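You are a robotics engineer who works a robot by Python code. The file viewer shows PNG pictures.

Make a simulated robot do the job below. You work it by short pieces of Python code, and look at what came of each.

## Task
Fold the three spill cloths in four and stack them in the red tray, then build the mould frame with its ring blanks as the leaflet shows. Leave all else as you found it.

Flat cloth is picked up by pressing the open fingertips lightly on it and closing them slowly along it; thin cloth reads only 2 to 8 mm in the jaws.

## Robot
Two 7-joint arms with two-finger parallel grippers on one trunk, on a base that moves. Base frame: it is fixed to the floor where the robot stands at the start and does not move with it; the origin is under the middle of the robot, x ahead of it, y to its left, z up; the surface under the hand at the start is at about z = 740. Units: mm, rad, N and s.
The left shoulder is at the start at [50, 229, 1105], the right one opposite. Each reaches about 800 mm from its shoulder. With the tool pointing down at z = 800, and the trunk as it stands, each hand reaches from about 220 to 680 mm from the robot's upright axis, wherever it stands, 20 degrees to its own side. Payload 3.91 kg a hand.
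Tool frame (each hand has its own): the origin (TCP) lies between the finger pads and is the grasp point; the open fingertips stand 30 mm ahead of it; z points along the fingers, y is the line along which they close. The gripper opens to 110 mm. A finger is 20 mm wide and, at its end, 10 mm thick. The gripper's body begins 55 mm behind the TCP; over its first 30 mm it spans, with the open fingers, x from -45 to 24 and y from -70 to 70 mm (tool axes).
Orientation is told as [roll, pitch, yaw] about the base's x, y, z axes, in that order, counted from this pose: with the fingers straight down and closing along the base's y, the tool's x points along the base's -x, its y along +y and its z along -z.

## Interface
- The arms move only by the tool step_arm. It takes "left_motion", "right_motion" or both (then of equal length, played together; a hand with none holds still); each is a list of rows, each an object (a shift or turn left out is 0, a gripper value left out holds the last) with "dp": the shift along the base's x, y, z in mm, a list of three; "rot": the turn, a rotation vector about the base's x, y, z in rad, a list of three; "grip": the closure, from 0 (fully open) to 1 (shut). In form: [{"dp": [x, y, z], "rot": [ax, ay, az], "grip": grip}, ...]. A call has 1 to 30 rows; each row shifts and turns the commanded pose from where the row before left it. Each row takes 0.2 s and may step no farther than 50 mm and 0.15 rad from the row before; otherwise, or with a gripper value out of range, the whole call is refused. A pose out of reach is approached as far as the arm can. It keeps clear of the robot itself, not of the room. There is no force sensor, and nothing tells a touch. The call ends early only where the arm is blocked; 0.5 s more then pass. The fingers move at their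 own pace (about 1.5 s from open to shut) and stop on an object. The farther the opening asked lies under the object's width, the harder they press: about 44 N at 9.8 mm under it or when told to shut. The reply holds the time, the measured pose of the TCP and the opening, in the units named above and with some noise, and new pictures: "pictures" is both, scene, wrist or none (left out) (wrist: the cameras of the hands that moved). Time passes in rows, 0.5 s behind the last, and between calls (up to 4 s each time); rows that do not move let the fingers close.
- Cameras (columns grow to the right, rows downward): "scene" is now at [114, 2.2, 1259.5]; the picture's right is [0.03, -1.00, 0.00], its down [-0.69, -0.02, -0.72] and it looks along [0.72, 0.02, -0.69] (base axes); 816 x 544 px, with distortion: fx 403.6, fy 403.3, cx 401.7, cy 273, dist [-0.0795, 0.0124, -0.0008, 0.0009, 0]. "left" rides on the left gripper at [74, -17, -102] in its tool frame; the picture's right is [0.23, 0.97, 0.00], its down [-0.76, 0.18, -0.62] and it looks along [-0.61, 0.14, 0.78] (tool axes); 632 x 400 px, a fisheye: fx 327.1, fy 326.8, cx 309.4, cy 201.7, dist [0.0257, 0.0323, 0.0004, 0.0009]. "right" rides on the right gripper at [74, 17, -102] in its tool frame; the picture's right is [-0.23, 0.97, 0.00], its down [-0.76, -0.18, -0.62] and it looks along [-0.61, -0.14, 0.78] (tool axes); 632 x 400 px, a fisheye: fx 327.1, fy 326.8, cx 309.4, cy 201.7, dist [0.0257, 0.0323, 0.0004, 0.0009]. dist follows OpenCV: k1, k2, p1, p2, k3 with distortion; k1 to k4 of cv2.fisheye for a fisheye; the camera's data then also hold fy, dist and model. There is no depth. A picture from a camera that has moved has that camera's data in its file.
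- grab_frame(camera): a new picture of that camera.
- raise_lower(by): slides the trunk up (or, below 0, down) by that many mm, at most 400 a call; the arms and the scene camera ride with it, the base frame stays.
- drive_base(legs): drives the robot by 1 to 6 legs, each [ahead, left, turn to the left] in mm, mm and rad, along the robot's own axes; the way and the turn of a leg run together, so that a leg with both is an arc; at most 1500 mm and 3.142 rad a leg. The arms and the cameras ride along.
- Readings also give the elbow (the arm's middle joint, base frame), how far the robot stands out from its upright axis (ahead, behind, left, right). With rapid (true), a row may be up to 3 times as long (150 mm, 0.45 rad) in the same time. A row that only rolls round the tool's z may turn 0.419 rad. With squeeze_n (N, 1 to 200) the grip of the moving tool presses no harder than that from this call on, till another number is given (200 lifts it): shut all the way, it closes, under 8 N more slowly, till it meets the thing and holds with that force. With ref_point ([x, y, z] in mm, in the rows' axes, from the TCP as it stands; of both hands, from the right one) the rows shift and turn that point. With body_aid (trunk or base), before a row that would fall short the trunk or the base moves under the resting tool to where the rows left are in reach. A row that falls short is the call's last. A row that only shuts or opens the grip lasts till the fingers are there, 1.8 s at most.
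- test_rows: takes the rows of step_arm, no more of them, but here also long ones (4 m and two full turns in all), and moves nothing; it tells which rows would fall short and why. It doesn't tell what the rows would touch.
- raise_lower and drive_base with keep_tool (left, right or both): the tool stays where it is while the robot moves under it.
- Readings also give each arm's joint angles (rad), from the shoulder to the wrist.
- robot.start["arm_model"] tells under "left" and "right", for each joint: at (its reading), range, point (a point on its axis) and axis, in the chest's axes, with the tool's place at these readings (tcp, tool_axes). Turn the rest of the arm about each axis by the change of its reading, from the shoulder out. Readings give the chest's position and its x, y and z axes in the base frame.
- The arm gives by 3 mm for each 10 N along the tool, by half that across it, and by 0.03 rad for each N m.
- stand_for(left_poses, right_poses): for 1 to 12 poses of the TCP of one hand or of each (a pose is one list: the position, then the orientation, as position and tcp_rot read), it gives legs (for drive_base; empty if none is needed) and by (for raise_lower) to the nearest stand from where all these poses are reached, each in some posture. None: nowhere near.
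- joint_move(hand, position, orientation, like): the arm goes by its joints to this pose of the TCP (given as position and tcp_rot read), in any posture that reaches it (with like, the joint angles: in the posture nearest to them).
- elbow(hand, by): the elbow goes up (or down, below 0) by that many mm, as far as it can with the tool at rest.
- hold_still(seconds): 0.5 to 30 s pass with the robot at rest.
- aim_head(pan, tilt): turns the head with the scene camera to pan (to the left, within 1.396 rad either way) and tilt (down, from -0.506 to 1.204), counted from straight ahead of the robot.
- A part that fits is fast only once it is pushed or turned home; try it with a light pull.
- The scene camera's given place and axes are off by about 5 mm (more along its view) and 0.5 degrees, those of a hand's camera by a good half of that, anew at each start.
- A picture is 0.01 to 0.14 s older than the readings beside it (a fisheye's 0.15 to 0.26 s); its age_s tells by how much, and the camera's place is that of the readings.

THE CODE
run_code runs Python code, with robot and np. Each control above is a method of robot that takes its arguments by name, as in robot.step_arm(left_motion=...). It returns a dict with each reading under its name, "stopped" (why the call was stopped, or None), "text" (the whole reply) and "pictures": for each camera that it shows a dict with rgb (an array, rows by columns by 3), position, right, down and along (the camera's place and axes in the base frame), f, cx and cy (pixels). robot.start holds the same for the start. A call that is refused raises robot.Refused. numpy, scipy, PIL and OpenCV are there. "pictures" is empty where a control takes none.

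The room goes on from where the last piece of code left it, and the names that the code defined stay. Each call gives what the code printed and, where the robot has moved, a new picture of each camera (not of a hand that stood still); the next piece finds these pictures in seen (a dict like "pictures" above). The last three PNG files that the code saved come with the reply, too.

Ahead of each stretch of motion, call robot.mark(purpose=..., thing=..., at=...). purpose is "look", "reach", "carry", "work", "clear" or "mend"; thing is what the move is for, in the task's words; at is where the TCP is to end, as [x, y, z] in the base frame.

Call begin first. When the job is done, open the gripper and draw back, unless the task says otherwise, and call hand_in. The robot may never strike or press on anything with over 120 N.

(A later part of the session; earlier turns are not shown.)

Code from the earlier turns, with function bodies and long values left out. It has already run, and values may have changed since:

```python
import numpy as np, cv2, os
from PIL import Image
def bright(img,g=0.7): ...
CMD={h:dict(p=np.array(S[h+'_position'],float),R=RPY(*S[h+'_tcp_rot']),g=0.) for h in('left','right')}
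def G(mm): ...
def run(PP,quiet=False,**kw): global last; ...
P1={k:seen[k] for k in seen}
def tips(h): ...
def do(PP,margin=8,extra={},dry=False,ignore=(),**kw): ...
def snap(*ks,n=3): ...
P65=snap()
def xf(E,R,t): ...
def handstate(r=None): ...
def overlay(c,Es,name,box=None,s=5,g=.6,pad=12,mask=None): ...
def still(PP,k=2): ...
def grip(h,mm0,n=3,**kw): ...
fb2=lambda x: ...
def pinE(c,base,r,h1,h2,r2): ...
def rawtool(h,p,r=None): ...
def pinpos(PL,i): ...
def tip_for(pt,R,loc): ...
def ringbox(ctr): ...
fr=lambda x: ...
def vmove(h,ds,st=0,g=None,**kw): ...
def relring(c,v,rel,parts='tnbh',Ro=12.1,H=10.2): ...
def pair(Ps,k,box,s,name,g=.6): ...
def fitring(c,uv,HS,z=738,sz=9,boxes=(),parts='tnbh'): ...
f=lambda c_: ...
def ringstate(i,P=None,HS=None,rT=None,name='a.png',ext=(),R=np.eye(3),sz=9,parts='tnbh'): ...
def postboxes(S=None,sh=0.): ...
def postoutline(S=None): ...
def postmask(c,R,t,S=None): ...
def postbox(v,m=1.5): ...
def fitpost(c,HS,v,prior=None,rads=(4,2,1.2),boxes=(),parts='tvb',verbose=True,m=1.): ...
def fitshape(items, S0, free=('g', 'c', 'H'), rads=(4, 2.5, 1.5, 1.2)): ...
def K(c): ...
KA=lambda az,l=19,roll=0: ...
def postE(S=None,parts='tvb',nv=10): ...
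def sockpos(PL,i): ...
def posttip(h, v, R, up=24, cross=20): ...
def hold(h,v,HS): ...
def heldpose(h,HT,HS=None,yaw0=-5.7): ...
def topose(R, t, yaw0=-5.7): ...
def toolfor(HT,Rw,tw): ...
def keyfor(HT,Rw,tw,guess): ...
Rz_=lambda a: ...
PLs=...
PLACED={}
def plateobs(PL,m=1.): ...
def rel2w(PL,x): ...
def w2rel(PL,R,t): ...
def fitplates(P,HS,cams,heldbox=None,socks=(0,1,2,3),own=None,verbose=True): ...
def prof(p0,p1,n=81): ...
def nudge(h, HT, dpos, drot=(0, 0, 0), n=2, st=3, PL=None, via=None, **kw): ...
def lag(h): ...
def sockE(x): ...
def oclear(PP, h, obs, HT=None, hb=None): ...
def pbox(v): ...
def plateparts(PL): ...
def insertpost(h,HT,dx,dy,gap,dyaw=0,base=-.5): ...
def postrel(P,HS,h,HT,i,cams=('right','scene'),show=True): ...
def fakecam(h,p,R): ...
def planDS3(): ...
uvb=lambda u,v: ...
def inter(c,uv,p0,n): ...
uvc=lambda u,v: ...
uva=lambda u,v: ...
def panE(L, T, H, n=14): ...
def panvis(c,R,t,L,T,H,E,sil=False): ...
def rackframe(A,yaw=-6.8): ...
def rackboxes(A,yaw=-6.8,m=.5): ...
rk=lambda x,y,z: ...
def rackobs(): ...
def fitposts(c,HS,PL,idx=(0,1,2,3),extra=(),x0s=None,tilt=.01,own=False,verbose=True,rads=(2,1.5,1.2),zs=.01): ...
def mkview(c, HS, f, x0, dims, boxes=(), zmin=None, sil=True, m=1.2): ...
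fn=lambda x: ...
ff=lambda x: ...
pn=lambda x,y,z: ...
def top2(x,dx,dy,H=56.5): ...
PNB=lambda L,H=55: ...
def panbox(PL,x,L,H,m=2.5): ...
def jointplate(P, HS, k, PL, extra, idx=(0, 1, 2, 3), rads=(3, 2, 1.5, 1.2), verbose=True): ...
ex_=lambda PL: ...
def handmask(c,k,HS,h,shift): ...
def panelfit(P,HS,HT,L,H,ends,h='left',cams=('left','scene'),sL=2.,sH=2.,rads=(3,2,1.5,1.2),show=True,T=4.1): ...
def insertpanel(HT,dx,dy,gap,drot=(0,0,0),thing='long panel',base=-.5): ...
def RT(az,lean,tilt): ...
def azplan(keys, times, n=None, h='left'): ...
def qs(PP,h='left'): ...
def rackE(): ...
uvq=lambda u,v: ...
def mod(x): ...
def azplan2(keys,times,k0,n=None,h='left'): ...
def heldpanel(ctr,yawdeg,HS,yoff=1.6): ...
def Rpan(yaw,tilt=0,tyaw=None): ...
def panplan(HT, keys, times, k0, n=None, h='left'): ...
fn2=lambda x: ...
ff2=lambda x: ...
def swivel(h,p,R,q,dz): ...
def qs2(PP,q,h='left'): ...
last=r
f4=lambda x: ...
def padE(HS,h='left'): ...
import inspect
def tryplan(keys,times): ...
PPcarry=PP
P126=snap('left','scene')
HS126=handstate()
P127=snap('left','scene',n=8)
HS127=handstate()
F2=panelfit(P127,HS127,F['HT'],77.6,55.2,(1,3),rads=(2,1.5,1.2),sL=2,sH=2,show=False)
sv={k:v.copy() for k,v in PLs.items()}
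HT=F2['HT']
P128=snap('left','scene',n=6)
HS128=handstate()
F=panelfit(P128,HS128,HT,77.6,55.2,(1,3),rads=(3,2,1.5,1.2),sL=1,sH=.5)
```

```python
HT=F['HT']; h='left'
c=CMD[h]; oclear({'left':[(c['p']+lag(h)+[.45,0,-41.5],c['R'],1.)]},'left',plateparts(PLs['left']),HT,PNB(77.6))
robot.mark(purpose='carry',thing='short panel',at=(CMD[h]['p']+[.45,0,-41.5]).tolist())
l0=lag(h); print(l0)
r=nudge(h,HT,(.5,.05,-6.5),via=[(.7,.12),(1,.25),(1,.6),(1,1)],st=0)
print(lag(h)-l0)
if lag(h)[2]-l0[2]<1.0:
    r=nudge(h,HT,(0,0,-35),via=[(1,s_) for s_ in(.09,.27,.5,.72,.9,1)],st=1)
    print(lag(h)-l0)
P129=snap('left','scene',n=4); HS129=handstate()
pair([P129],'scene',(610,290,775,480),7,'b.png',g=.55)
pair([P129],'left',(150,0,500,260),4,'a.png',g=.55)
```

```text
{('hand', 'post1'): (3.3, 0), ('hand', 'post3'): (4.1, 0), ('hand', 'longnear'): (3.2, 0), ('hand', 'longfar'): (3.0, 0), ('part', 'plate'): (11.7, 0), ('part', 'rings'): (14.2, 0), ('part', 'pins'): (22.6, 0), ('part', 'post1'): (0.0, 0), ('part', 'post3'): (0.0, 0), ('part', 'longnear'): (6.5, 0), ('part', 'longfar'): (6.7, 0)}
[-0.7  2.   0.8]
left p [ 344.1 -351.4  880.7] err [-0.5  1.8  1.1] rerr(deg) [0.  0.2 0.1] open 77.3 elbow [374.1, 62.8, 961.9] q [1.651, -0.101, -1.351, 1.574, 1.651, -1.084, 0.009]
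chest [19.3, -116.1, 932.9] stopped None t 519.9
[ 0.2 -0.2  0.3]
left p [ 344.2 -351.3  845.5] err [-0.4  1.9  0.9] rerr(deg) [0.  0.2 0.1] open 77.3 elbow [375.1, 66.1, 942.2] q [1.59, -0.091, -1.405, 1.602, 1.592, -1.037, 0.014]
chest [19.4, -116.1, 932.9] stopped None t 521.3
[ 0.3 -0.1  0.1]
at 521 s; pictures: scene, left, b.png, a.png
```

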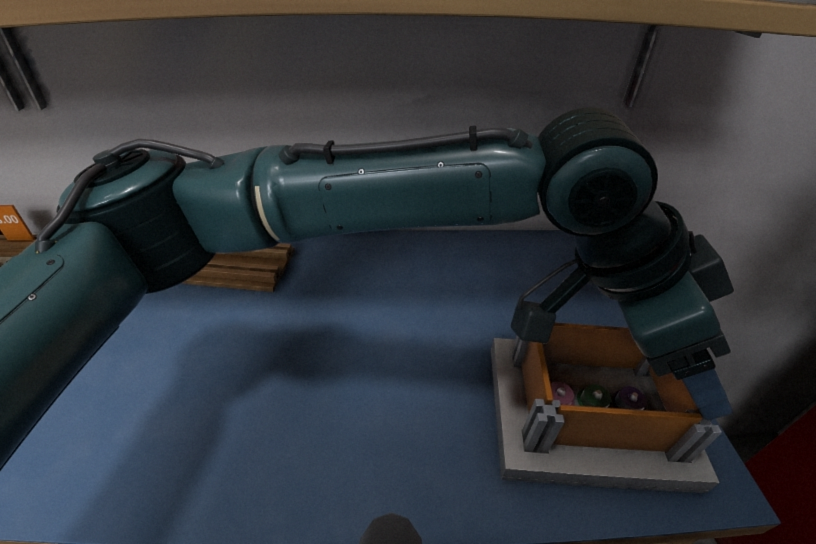

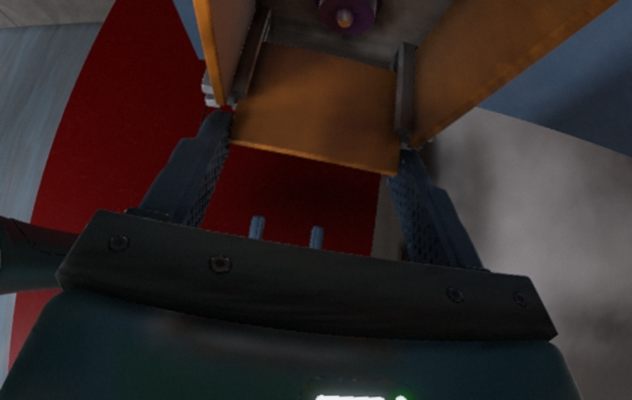

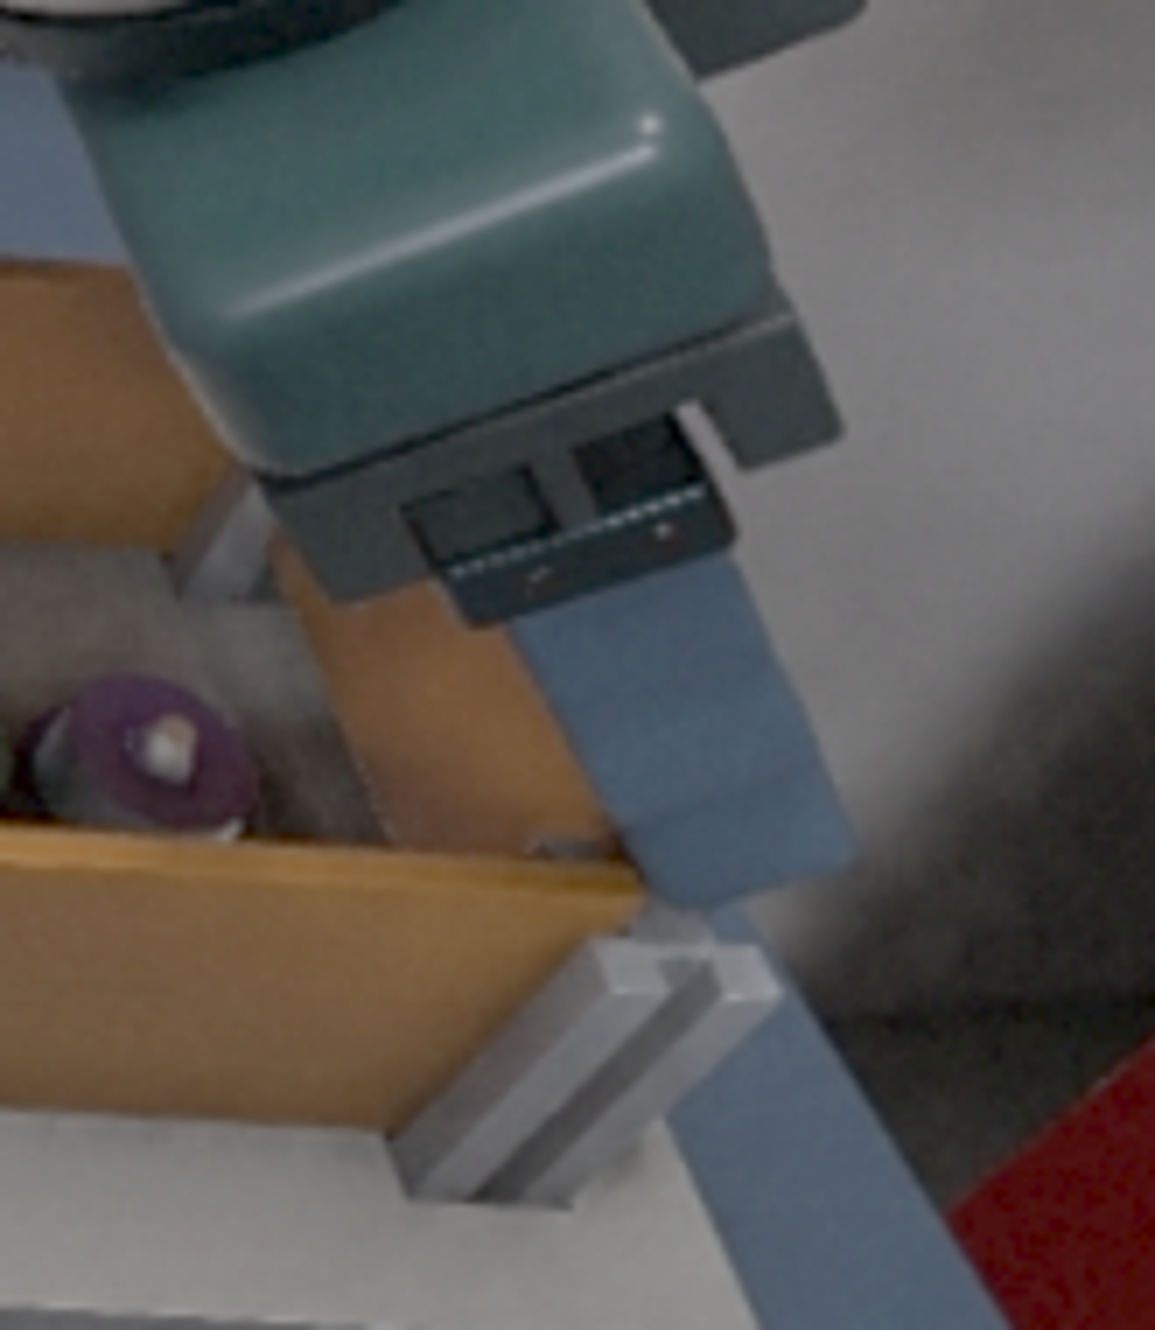

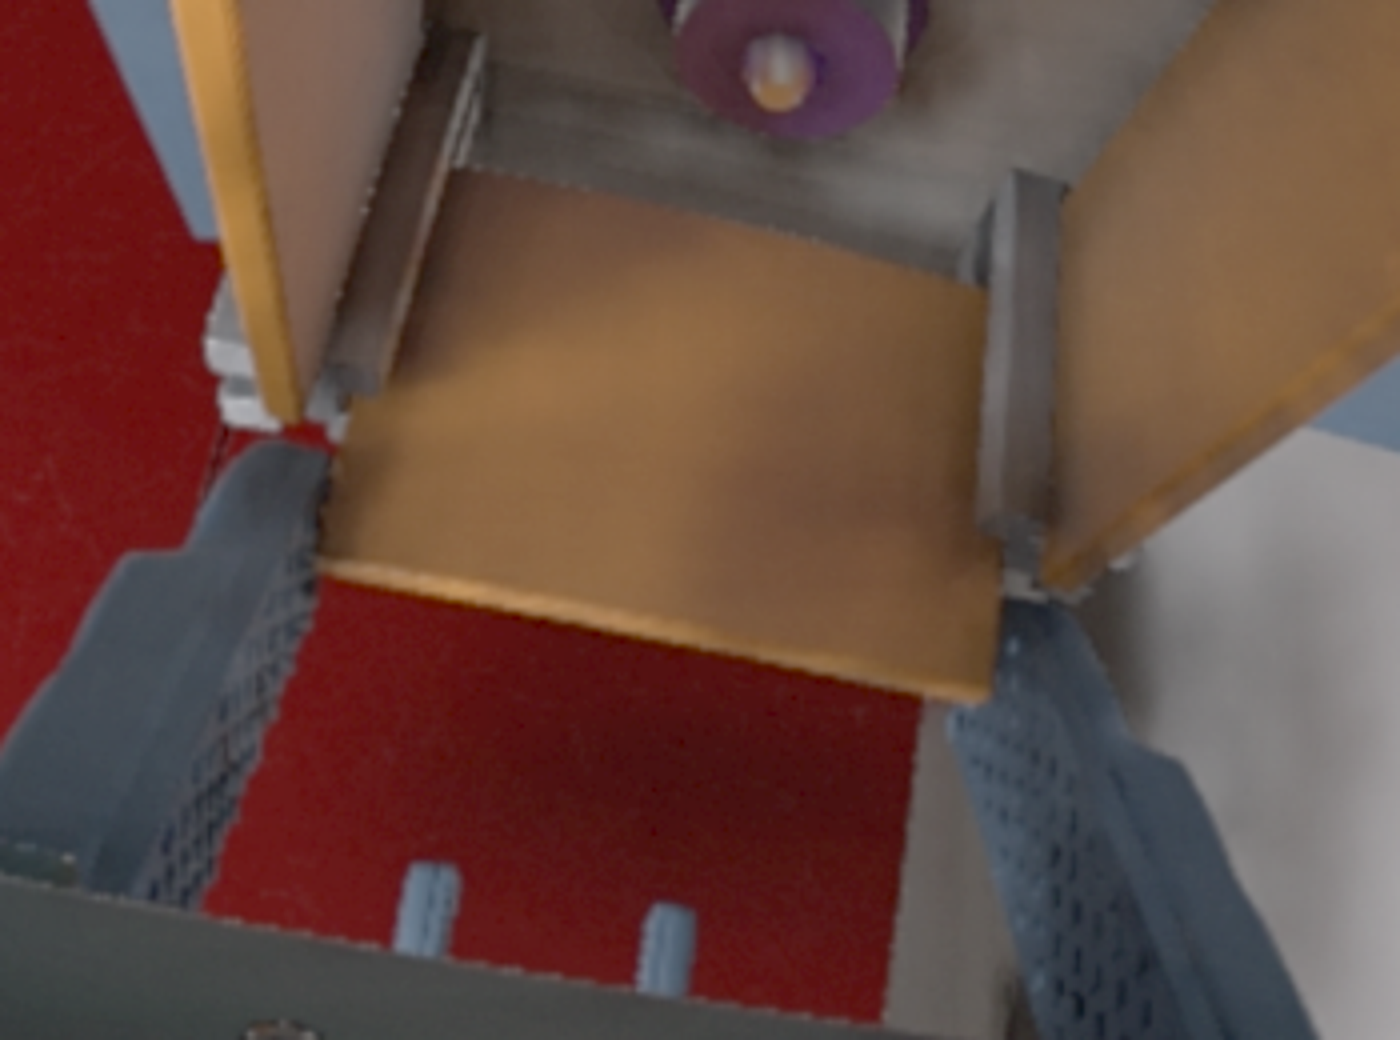

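```python
robot.mark(purpose='clear',thing='short panel',at=(CMD['left']['p']+[0,0,-1.5]).tolist())
c=CMD['left']
r=run({'left':[(c['p']+[0,0,-1.5],c['R'],1.),(c['p']+[0,0,-1.5],c['R'],G(85)),(c['p']+[0,0,-1.5],c['R'],G(85))]})
P130=snap('left','scene',n=4); HS130=handstate()
pair([P130],'scene',(610,290,775,480),7,'b.png',g=.55)
pair([P130],'left',(150,0,500,260),4,'a.png',g=.55)
```

```text
left p [ 344.3 -351.3  844. ] err [-0.3  1.9  0.9] rerr(deg) [0.  0.1 0.2] open 85.3 elbow [376.0, 65.8, 941.1] q [1.588, -0.091, -1.407, 1.604, 1.588, -1.035, 0.014]
chest [19.3, -116.1, 932.9] stopped None t 522.2
at 522 s; pictures: scene, left, b.png, a.png
```

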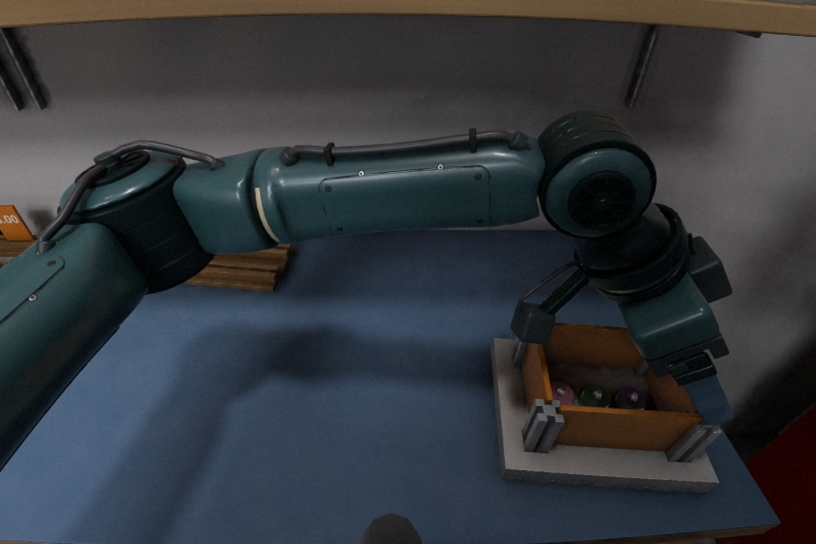

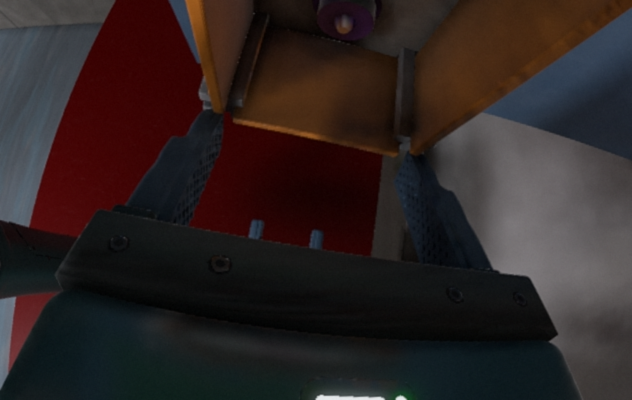

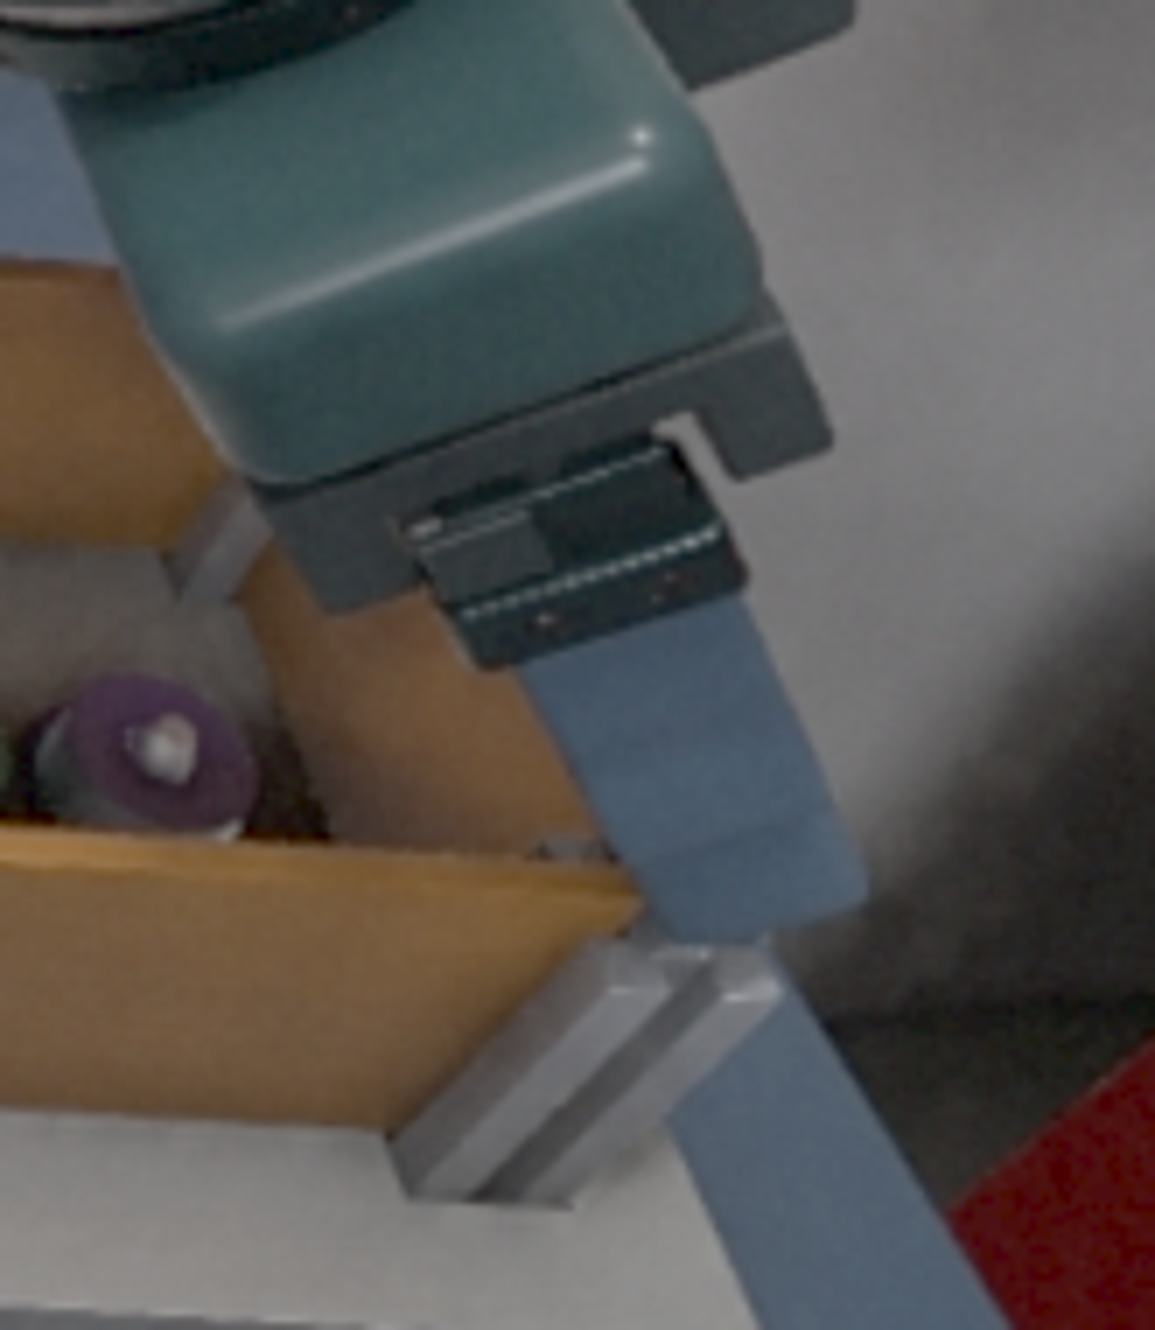

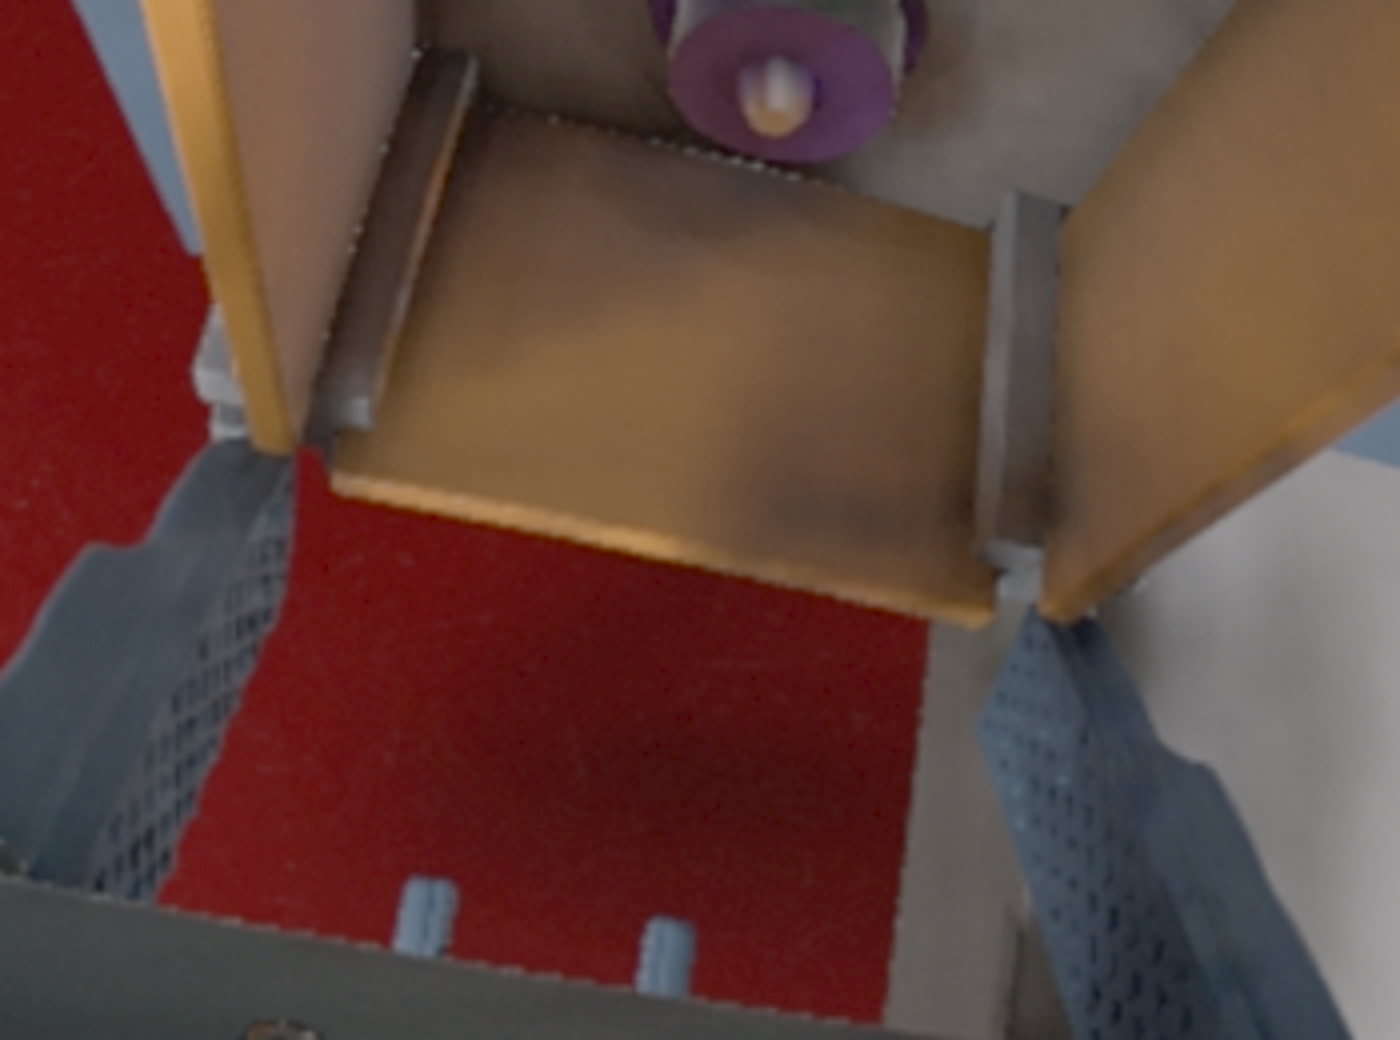

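```python
Rw,tw=rel2w(PLs['left'],[0,-62.4,0,-90,0,0]); p,R,_=HS130['left']
HTs=(R.T@Rw,R.T@(tw-p))
Ff=panelfit(P130,HS130,HTs,77.6,55.2,(1,3),rads=(3,2,1.5,1.2),sL=.3,sH=.3)
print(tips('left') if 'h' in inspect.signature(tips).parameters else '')
```

```text
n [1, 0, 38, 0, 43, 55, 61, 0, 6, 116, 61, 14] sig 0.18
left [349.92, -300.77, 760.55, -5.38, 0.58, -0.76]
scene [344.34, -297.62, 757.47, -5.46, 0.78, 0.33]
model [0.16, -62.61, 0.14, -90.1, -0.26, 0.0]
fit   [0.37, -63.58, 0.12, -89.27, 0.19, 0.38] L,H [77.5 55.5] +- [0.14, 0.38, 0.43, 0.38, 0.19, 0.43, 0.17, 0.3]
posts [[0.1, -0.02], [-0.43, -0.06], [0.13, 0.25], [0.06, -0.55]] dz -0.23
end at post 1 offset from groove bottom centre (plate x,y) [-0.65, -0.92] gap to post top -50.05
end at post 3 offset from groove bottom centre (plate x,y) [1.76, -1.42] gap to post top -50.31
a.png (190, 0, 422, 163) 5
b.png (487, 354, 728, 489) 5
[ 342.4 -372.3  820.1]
at 522 s; pictures: a.png, b.png
```

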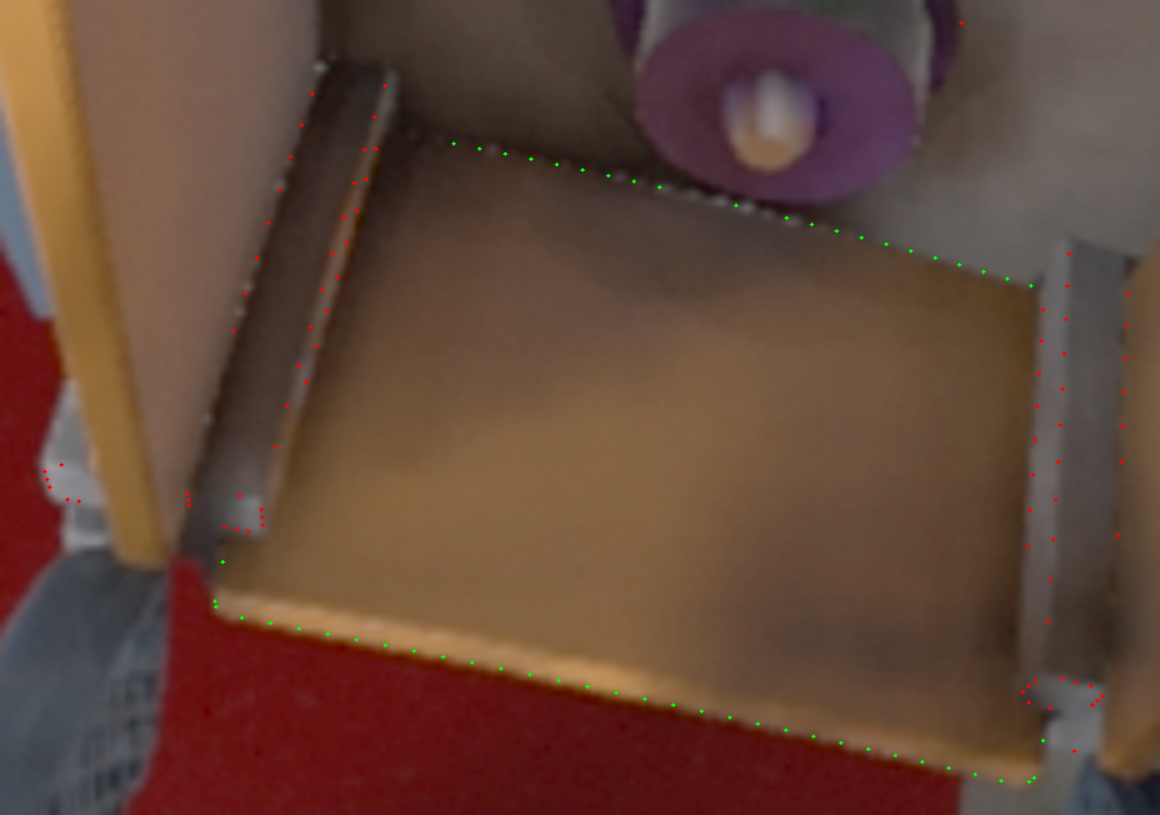

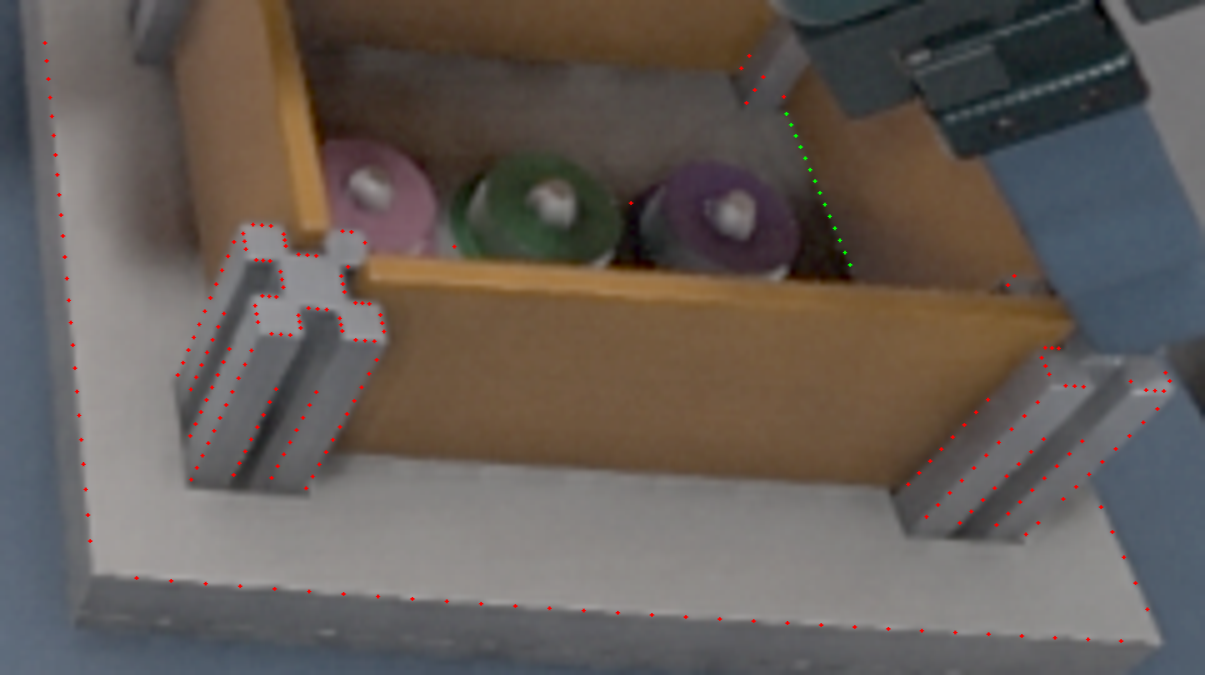

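```python
PLACED['shortright']=((-38.8,-65.2,0),(38.8,-60.5,55.3))
t0=tips('left'); z=CMD['left']['R'][:,2]; az0=np.degrees(np.arctan2(z[1],z[0])); ln=np.degrees(np.arccos(-z[2])); print(t0,az0,ln)
keys=[(t0[0],t0[1],t0[2]+20,az0,ln,0,87),(t0[0]+1,t0[1]+22,t0[2]+34,az0+1,ln,0,94),(352,-230,858,-85,ln,0,110),(380,-90,852,-62,ln,0,110)]
PP=azplan(keys,[1.6,2.6,5.6,9])
n=len(PP['left']); c=CMD['right']
PP['right']=[(c['p'],c['R'],c['g']*max(0,1-(i+1)/6)) for i in range(n)]
Q,room,es,el=qs2(PP,np.array(last['left_joint angles'])); print(n,room.round())
oclear(PP,'left',plateparts(PLs['left'])); print([np.round(p).tolist() for p,R,g in PP['left']])
oclear(PP,'right',plateparts(PLs['right']))
do(PP,dry=True)
```

```text
[ 342.4 -372.3  820.1] -96.7042358869808 39.877999698484786
11 [48. 42. 32. 26. 29. 35. 42. 49. 57. 63. 64.]
{('hand', 'post1'): (3.4, 0), ('hand', 'post3'): (4.7, 0), ('hand', 'longnear'): (4.3, 0), ('hand', 'longfar'): (4.7, 0), ('hand', 'shortright'): (1.6, 0)}
[[345.0, -353.0, 846.0], [345.0, -353.0, 853.0], [345.0, -351.0, 867.0], [346.0, -322.0, 878.0], [347.0, -282.0, 880.0], [349.0, -235.0, 881.0], [352.0, -191.0, 881.0], [357.0, -148.0, 880.0], [364.0, -107.0, 878.0], [369.0, -82.0, 876.0], [371.0, -73.0, 875.0]]
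{}
{'left shelf': (22, 3), 'left zmin': (815, 0), 'right zmin': (836, 0), 'left forearm': (26, 3)}
11 rows: every row is in reach
at 522 s; pictures: scene
```

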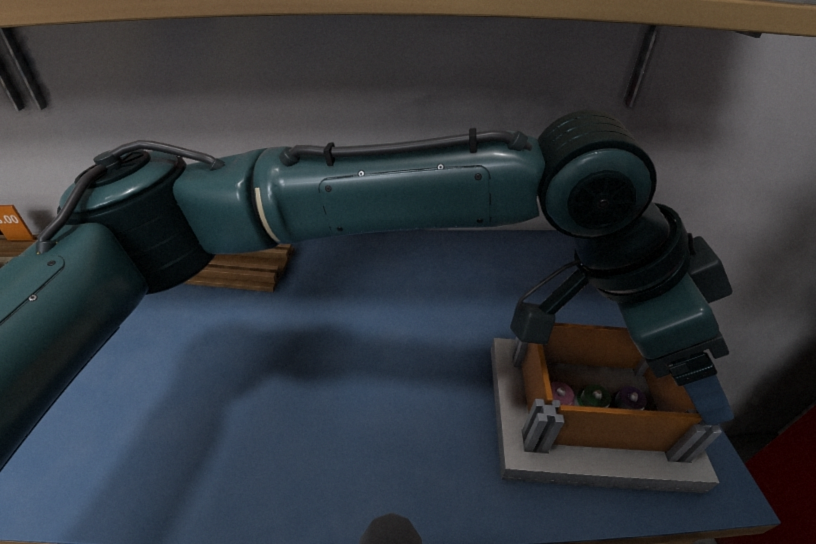

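```python
robot.mark(purpose='clear',thing='mould frame',at=PP['left'][-1][0].tolist())
r=do(PP)
P131=snap('left','right','scene',n=6); HS131=handstate()
pair([P131],'scene',(480,300,735,500),5.5,'a.png',g=.6)
pair([P131],'right',(0,0,632,400),2,'b.png',g=.6)
import glob,os
print(sorted(glob.glob('*.png'))); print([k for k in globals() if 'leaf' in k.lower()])
```

```text
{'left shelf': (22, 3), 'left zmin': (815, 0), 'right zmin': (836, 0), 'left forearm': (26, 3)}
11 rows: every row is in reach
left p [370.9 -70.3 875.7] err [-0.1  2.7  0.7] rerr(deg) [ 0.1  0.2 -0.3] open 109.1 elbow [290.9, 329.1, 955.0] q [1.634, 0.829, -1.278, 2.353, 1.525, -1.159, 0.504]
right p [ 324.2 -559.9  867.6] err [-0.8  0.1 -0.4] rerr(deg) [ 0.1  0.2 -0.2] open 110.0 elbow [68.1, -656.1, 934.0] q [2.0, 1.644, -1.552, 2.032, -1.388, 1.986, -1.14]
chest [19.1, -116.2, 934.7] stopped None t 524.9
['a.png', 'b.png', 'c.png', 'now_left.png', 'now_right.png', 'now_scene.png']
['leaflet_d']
at 525 s; pictures: scene, right, left, a.png, b.png
```

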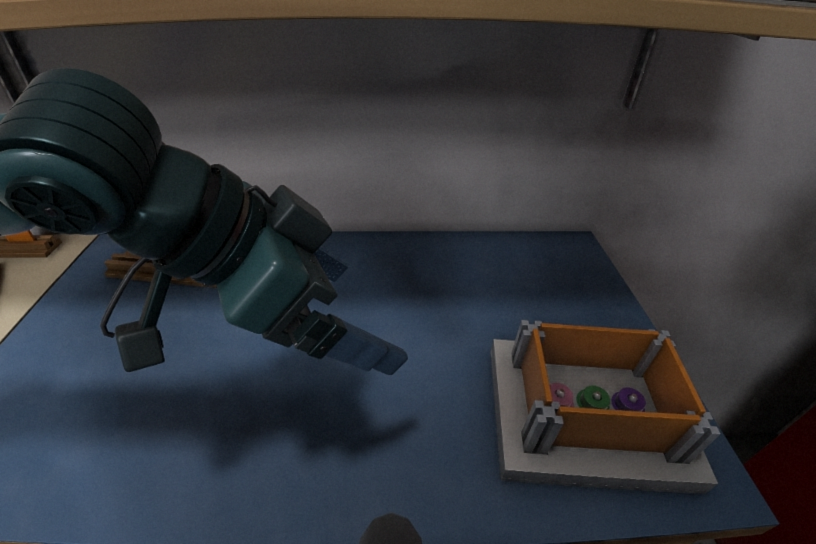

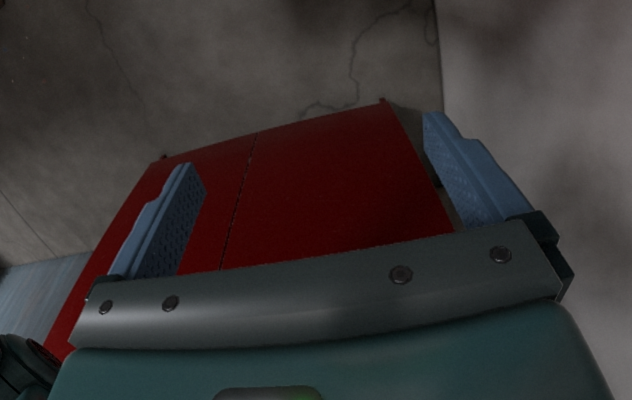

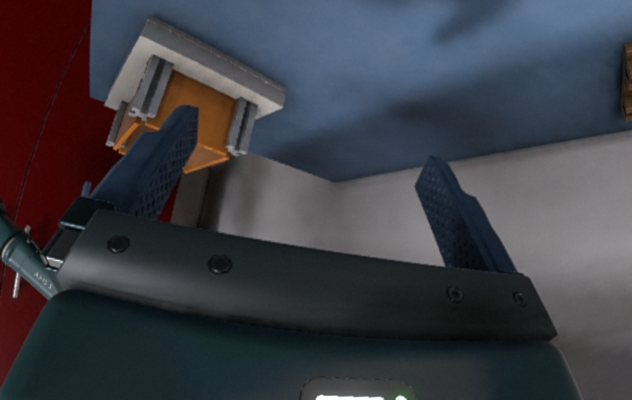

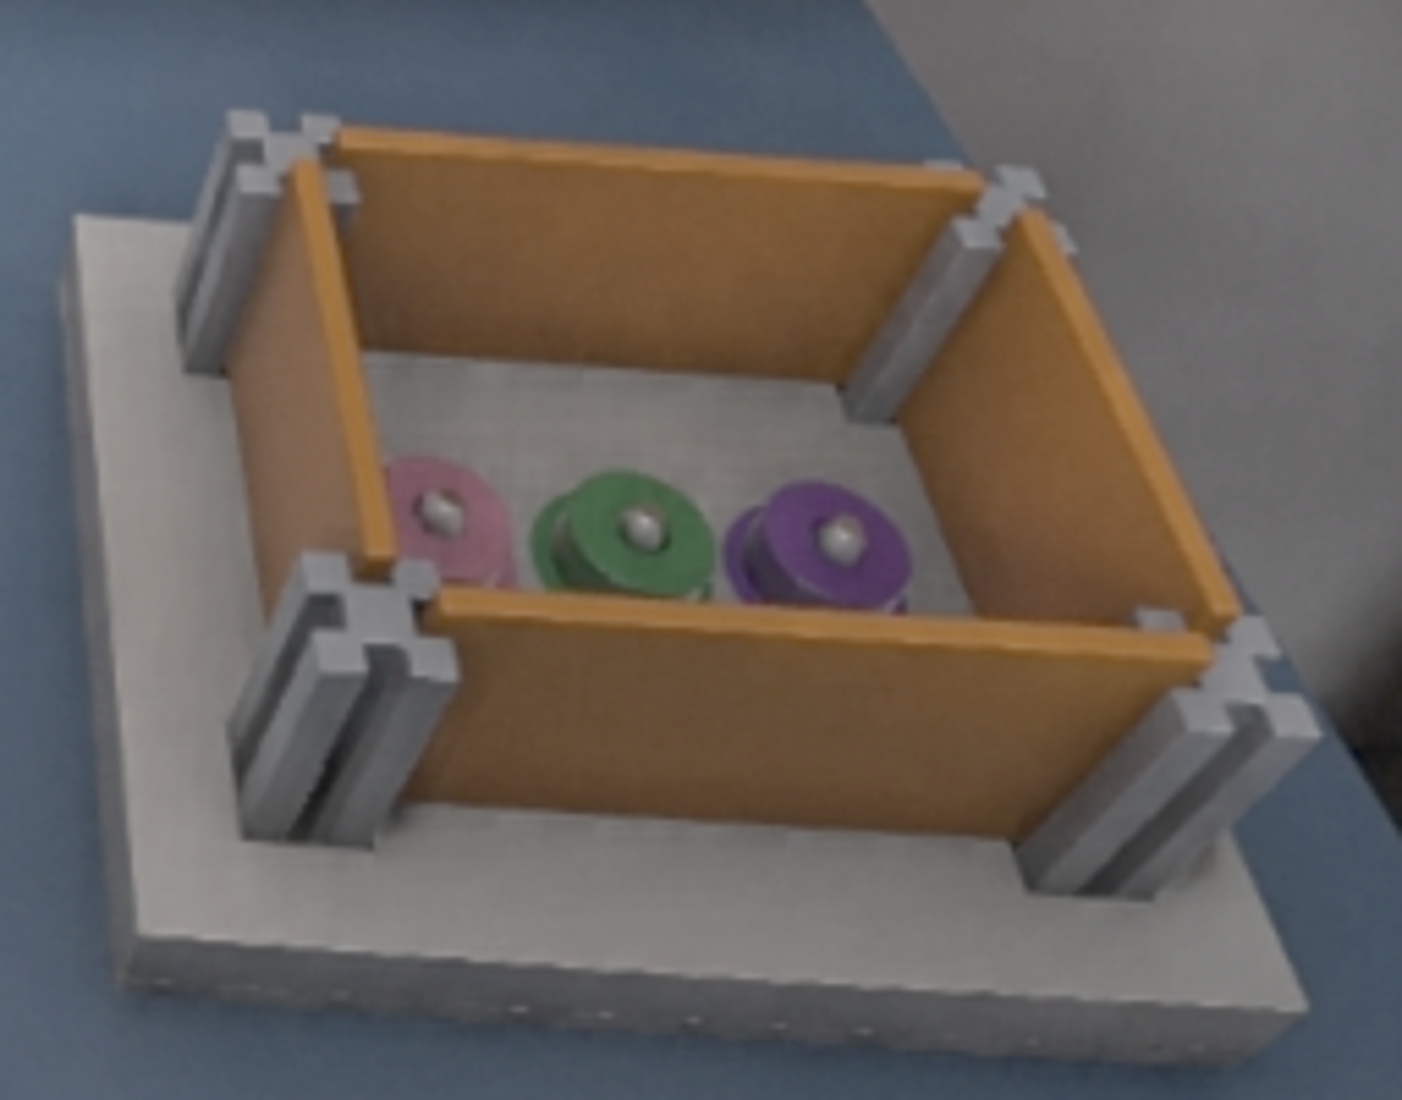

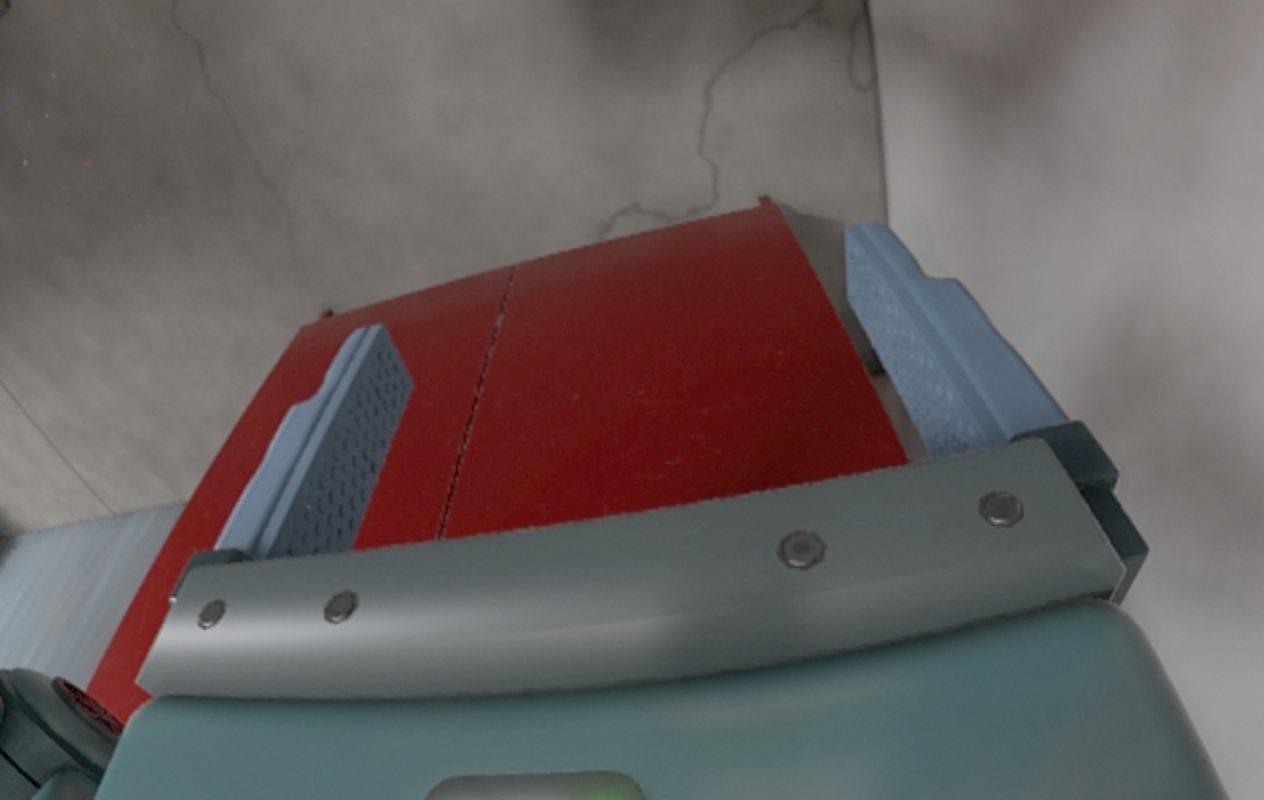

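```python
def allpics():
    out=[]
    for k,v in list(globals().items()):
        if isinstance(v,dict):
            if 'rgb' in v: out.append((k,v))
            else:
                for kk,c in v.items():
                    if isinstance(c,dict) and 'rgb' in c: out.append((f'{k}.{kk}',c))
    return out
AP=allpics()+[('start',robot.start['pictures']['scene'])]
sc=[(k,c) for k,c in AP if np.asarray(c['rgb']).shape[1]>700]
seenp=set(); L=[]
for k,c in sc:
    key=(tuple(np.round(np.array(c['position'])/30)),tuple(np.round(np.array(c['along'])*10)))
    print(k,np.round(c['position']).tolist(),np.round(c['along'],2).tolist()) if key not in seenp else None
    seenp.add(key)
Image.fromarray(bright(robot.start['pictures']['scene']['rgb'],.7)).resize((1632,1088),Image.BICUBIC).save('a.png')
```

```text
seen.scene [136.0, -116.0, 1095.0] [0.77, 0.0, -0.64]
P0.scene [114.0, 2.0, 1260.0] [0.72, 0.02, -0.69]
P1.scene [39.0, 34.0, 1317.0] [0.84, -0.52, -0.15]
c3 [45.0, 84.0, 1265.0] [0.77, -0.0, -0.64]
P65.scene [136.0, -115.0, 1265.0] [0.77, 0.0, -0.64]
P66.scene [136.0, -116.0, 1095.0] [0.77, 0.0, -0.64]
P71.scene [135.0, -116.0, 1096.0] [0.77, 0.0, -0.64]
at 525 s; pictures: a.png
```

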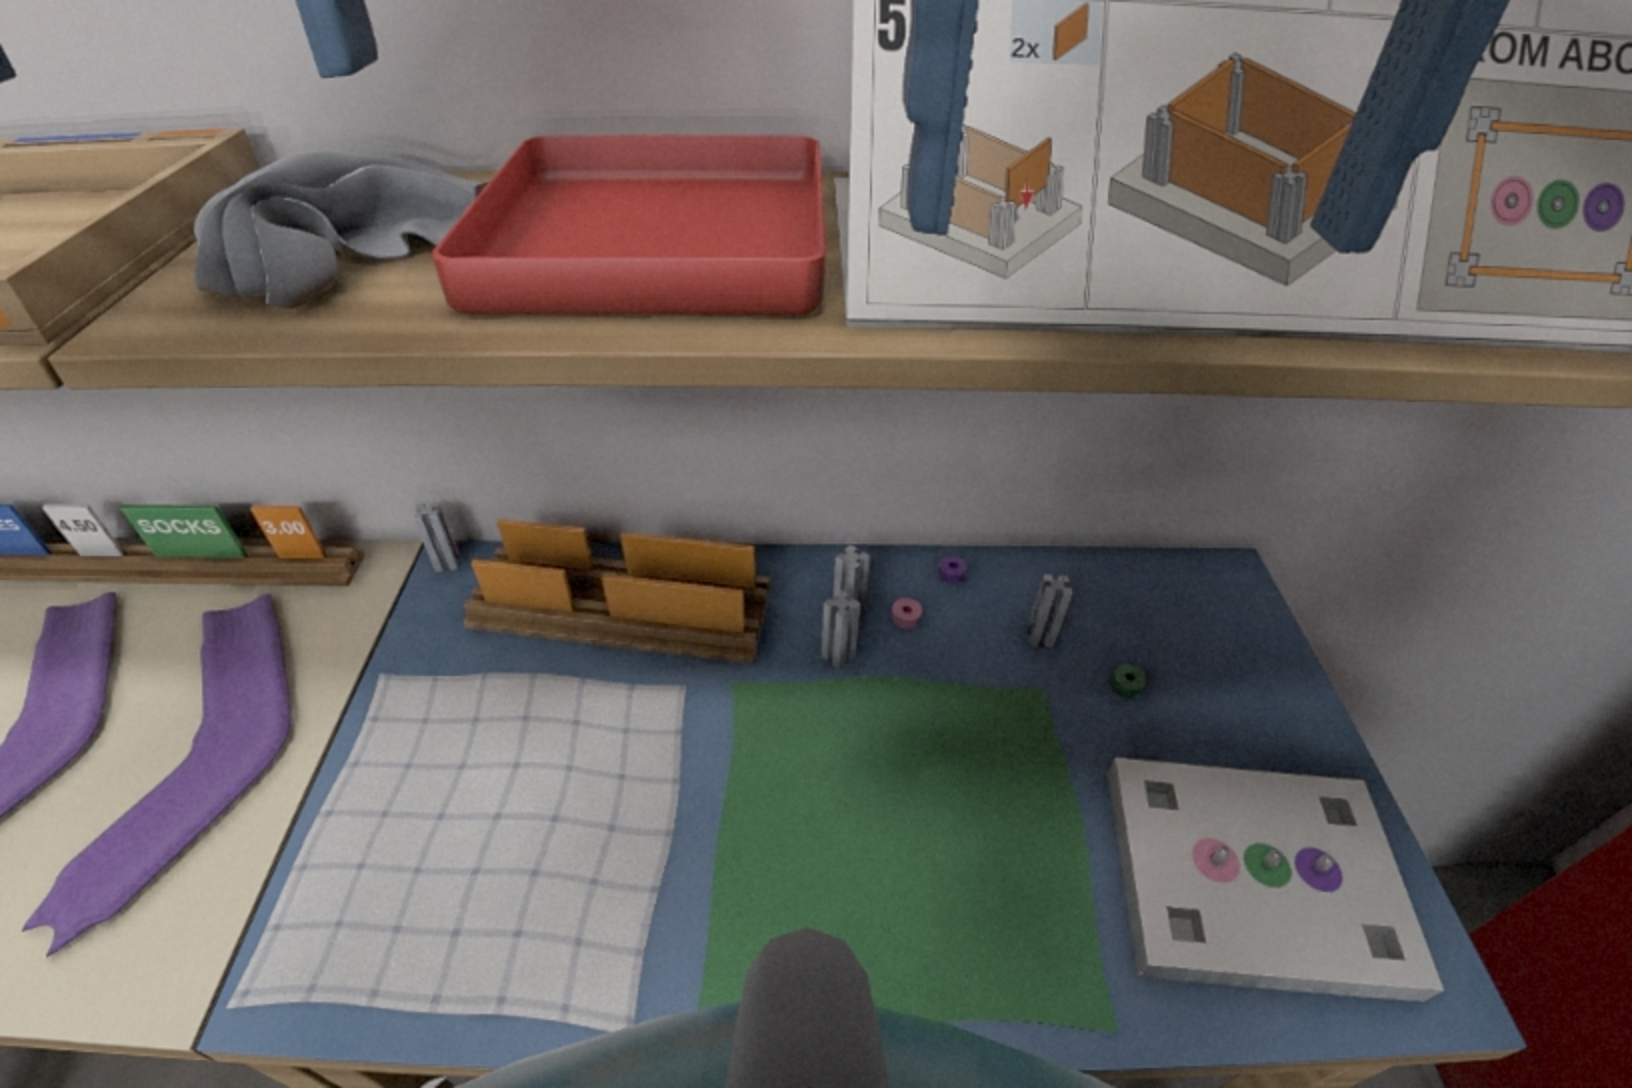

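```python
Image.fromarray(bright(P1['scene']['rgb'],.8)).resize((1632,1088),Image.BICUBIC).save('a.png')
Image.fromarray(bright(P65['scene']['rgb'],.7)).resize((1632,1088),Image.BICUBIC).save('b.png')
c=P131['scene']; PL=PLs['scene']
Es=[]
for x0,L in (([-45,0,0,0,0,0],111),([45,0,0,0,0,0],111),([0,62.1,0,-90,0,0],77.6),([0,-62.8,0,-90,0,0],77.6)):
    Rw,tw=rel2w(PL,x0); E=panE(L,4.2,55.2); E=E[E[:,2]>55]; Es.append(xf(E,Rw,tw))
overlay(c,Es,'c.png',s=6,g=.6,pad=25)
```

```text
c.png (507, 298, 729, 444) 6
at 525 s; pictures: a.png, b.png, c.png
```

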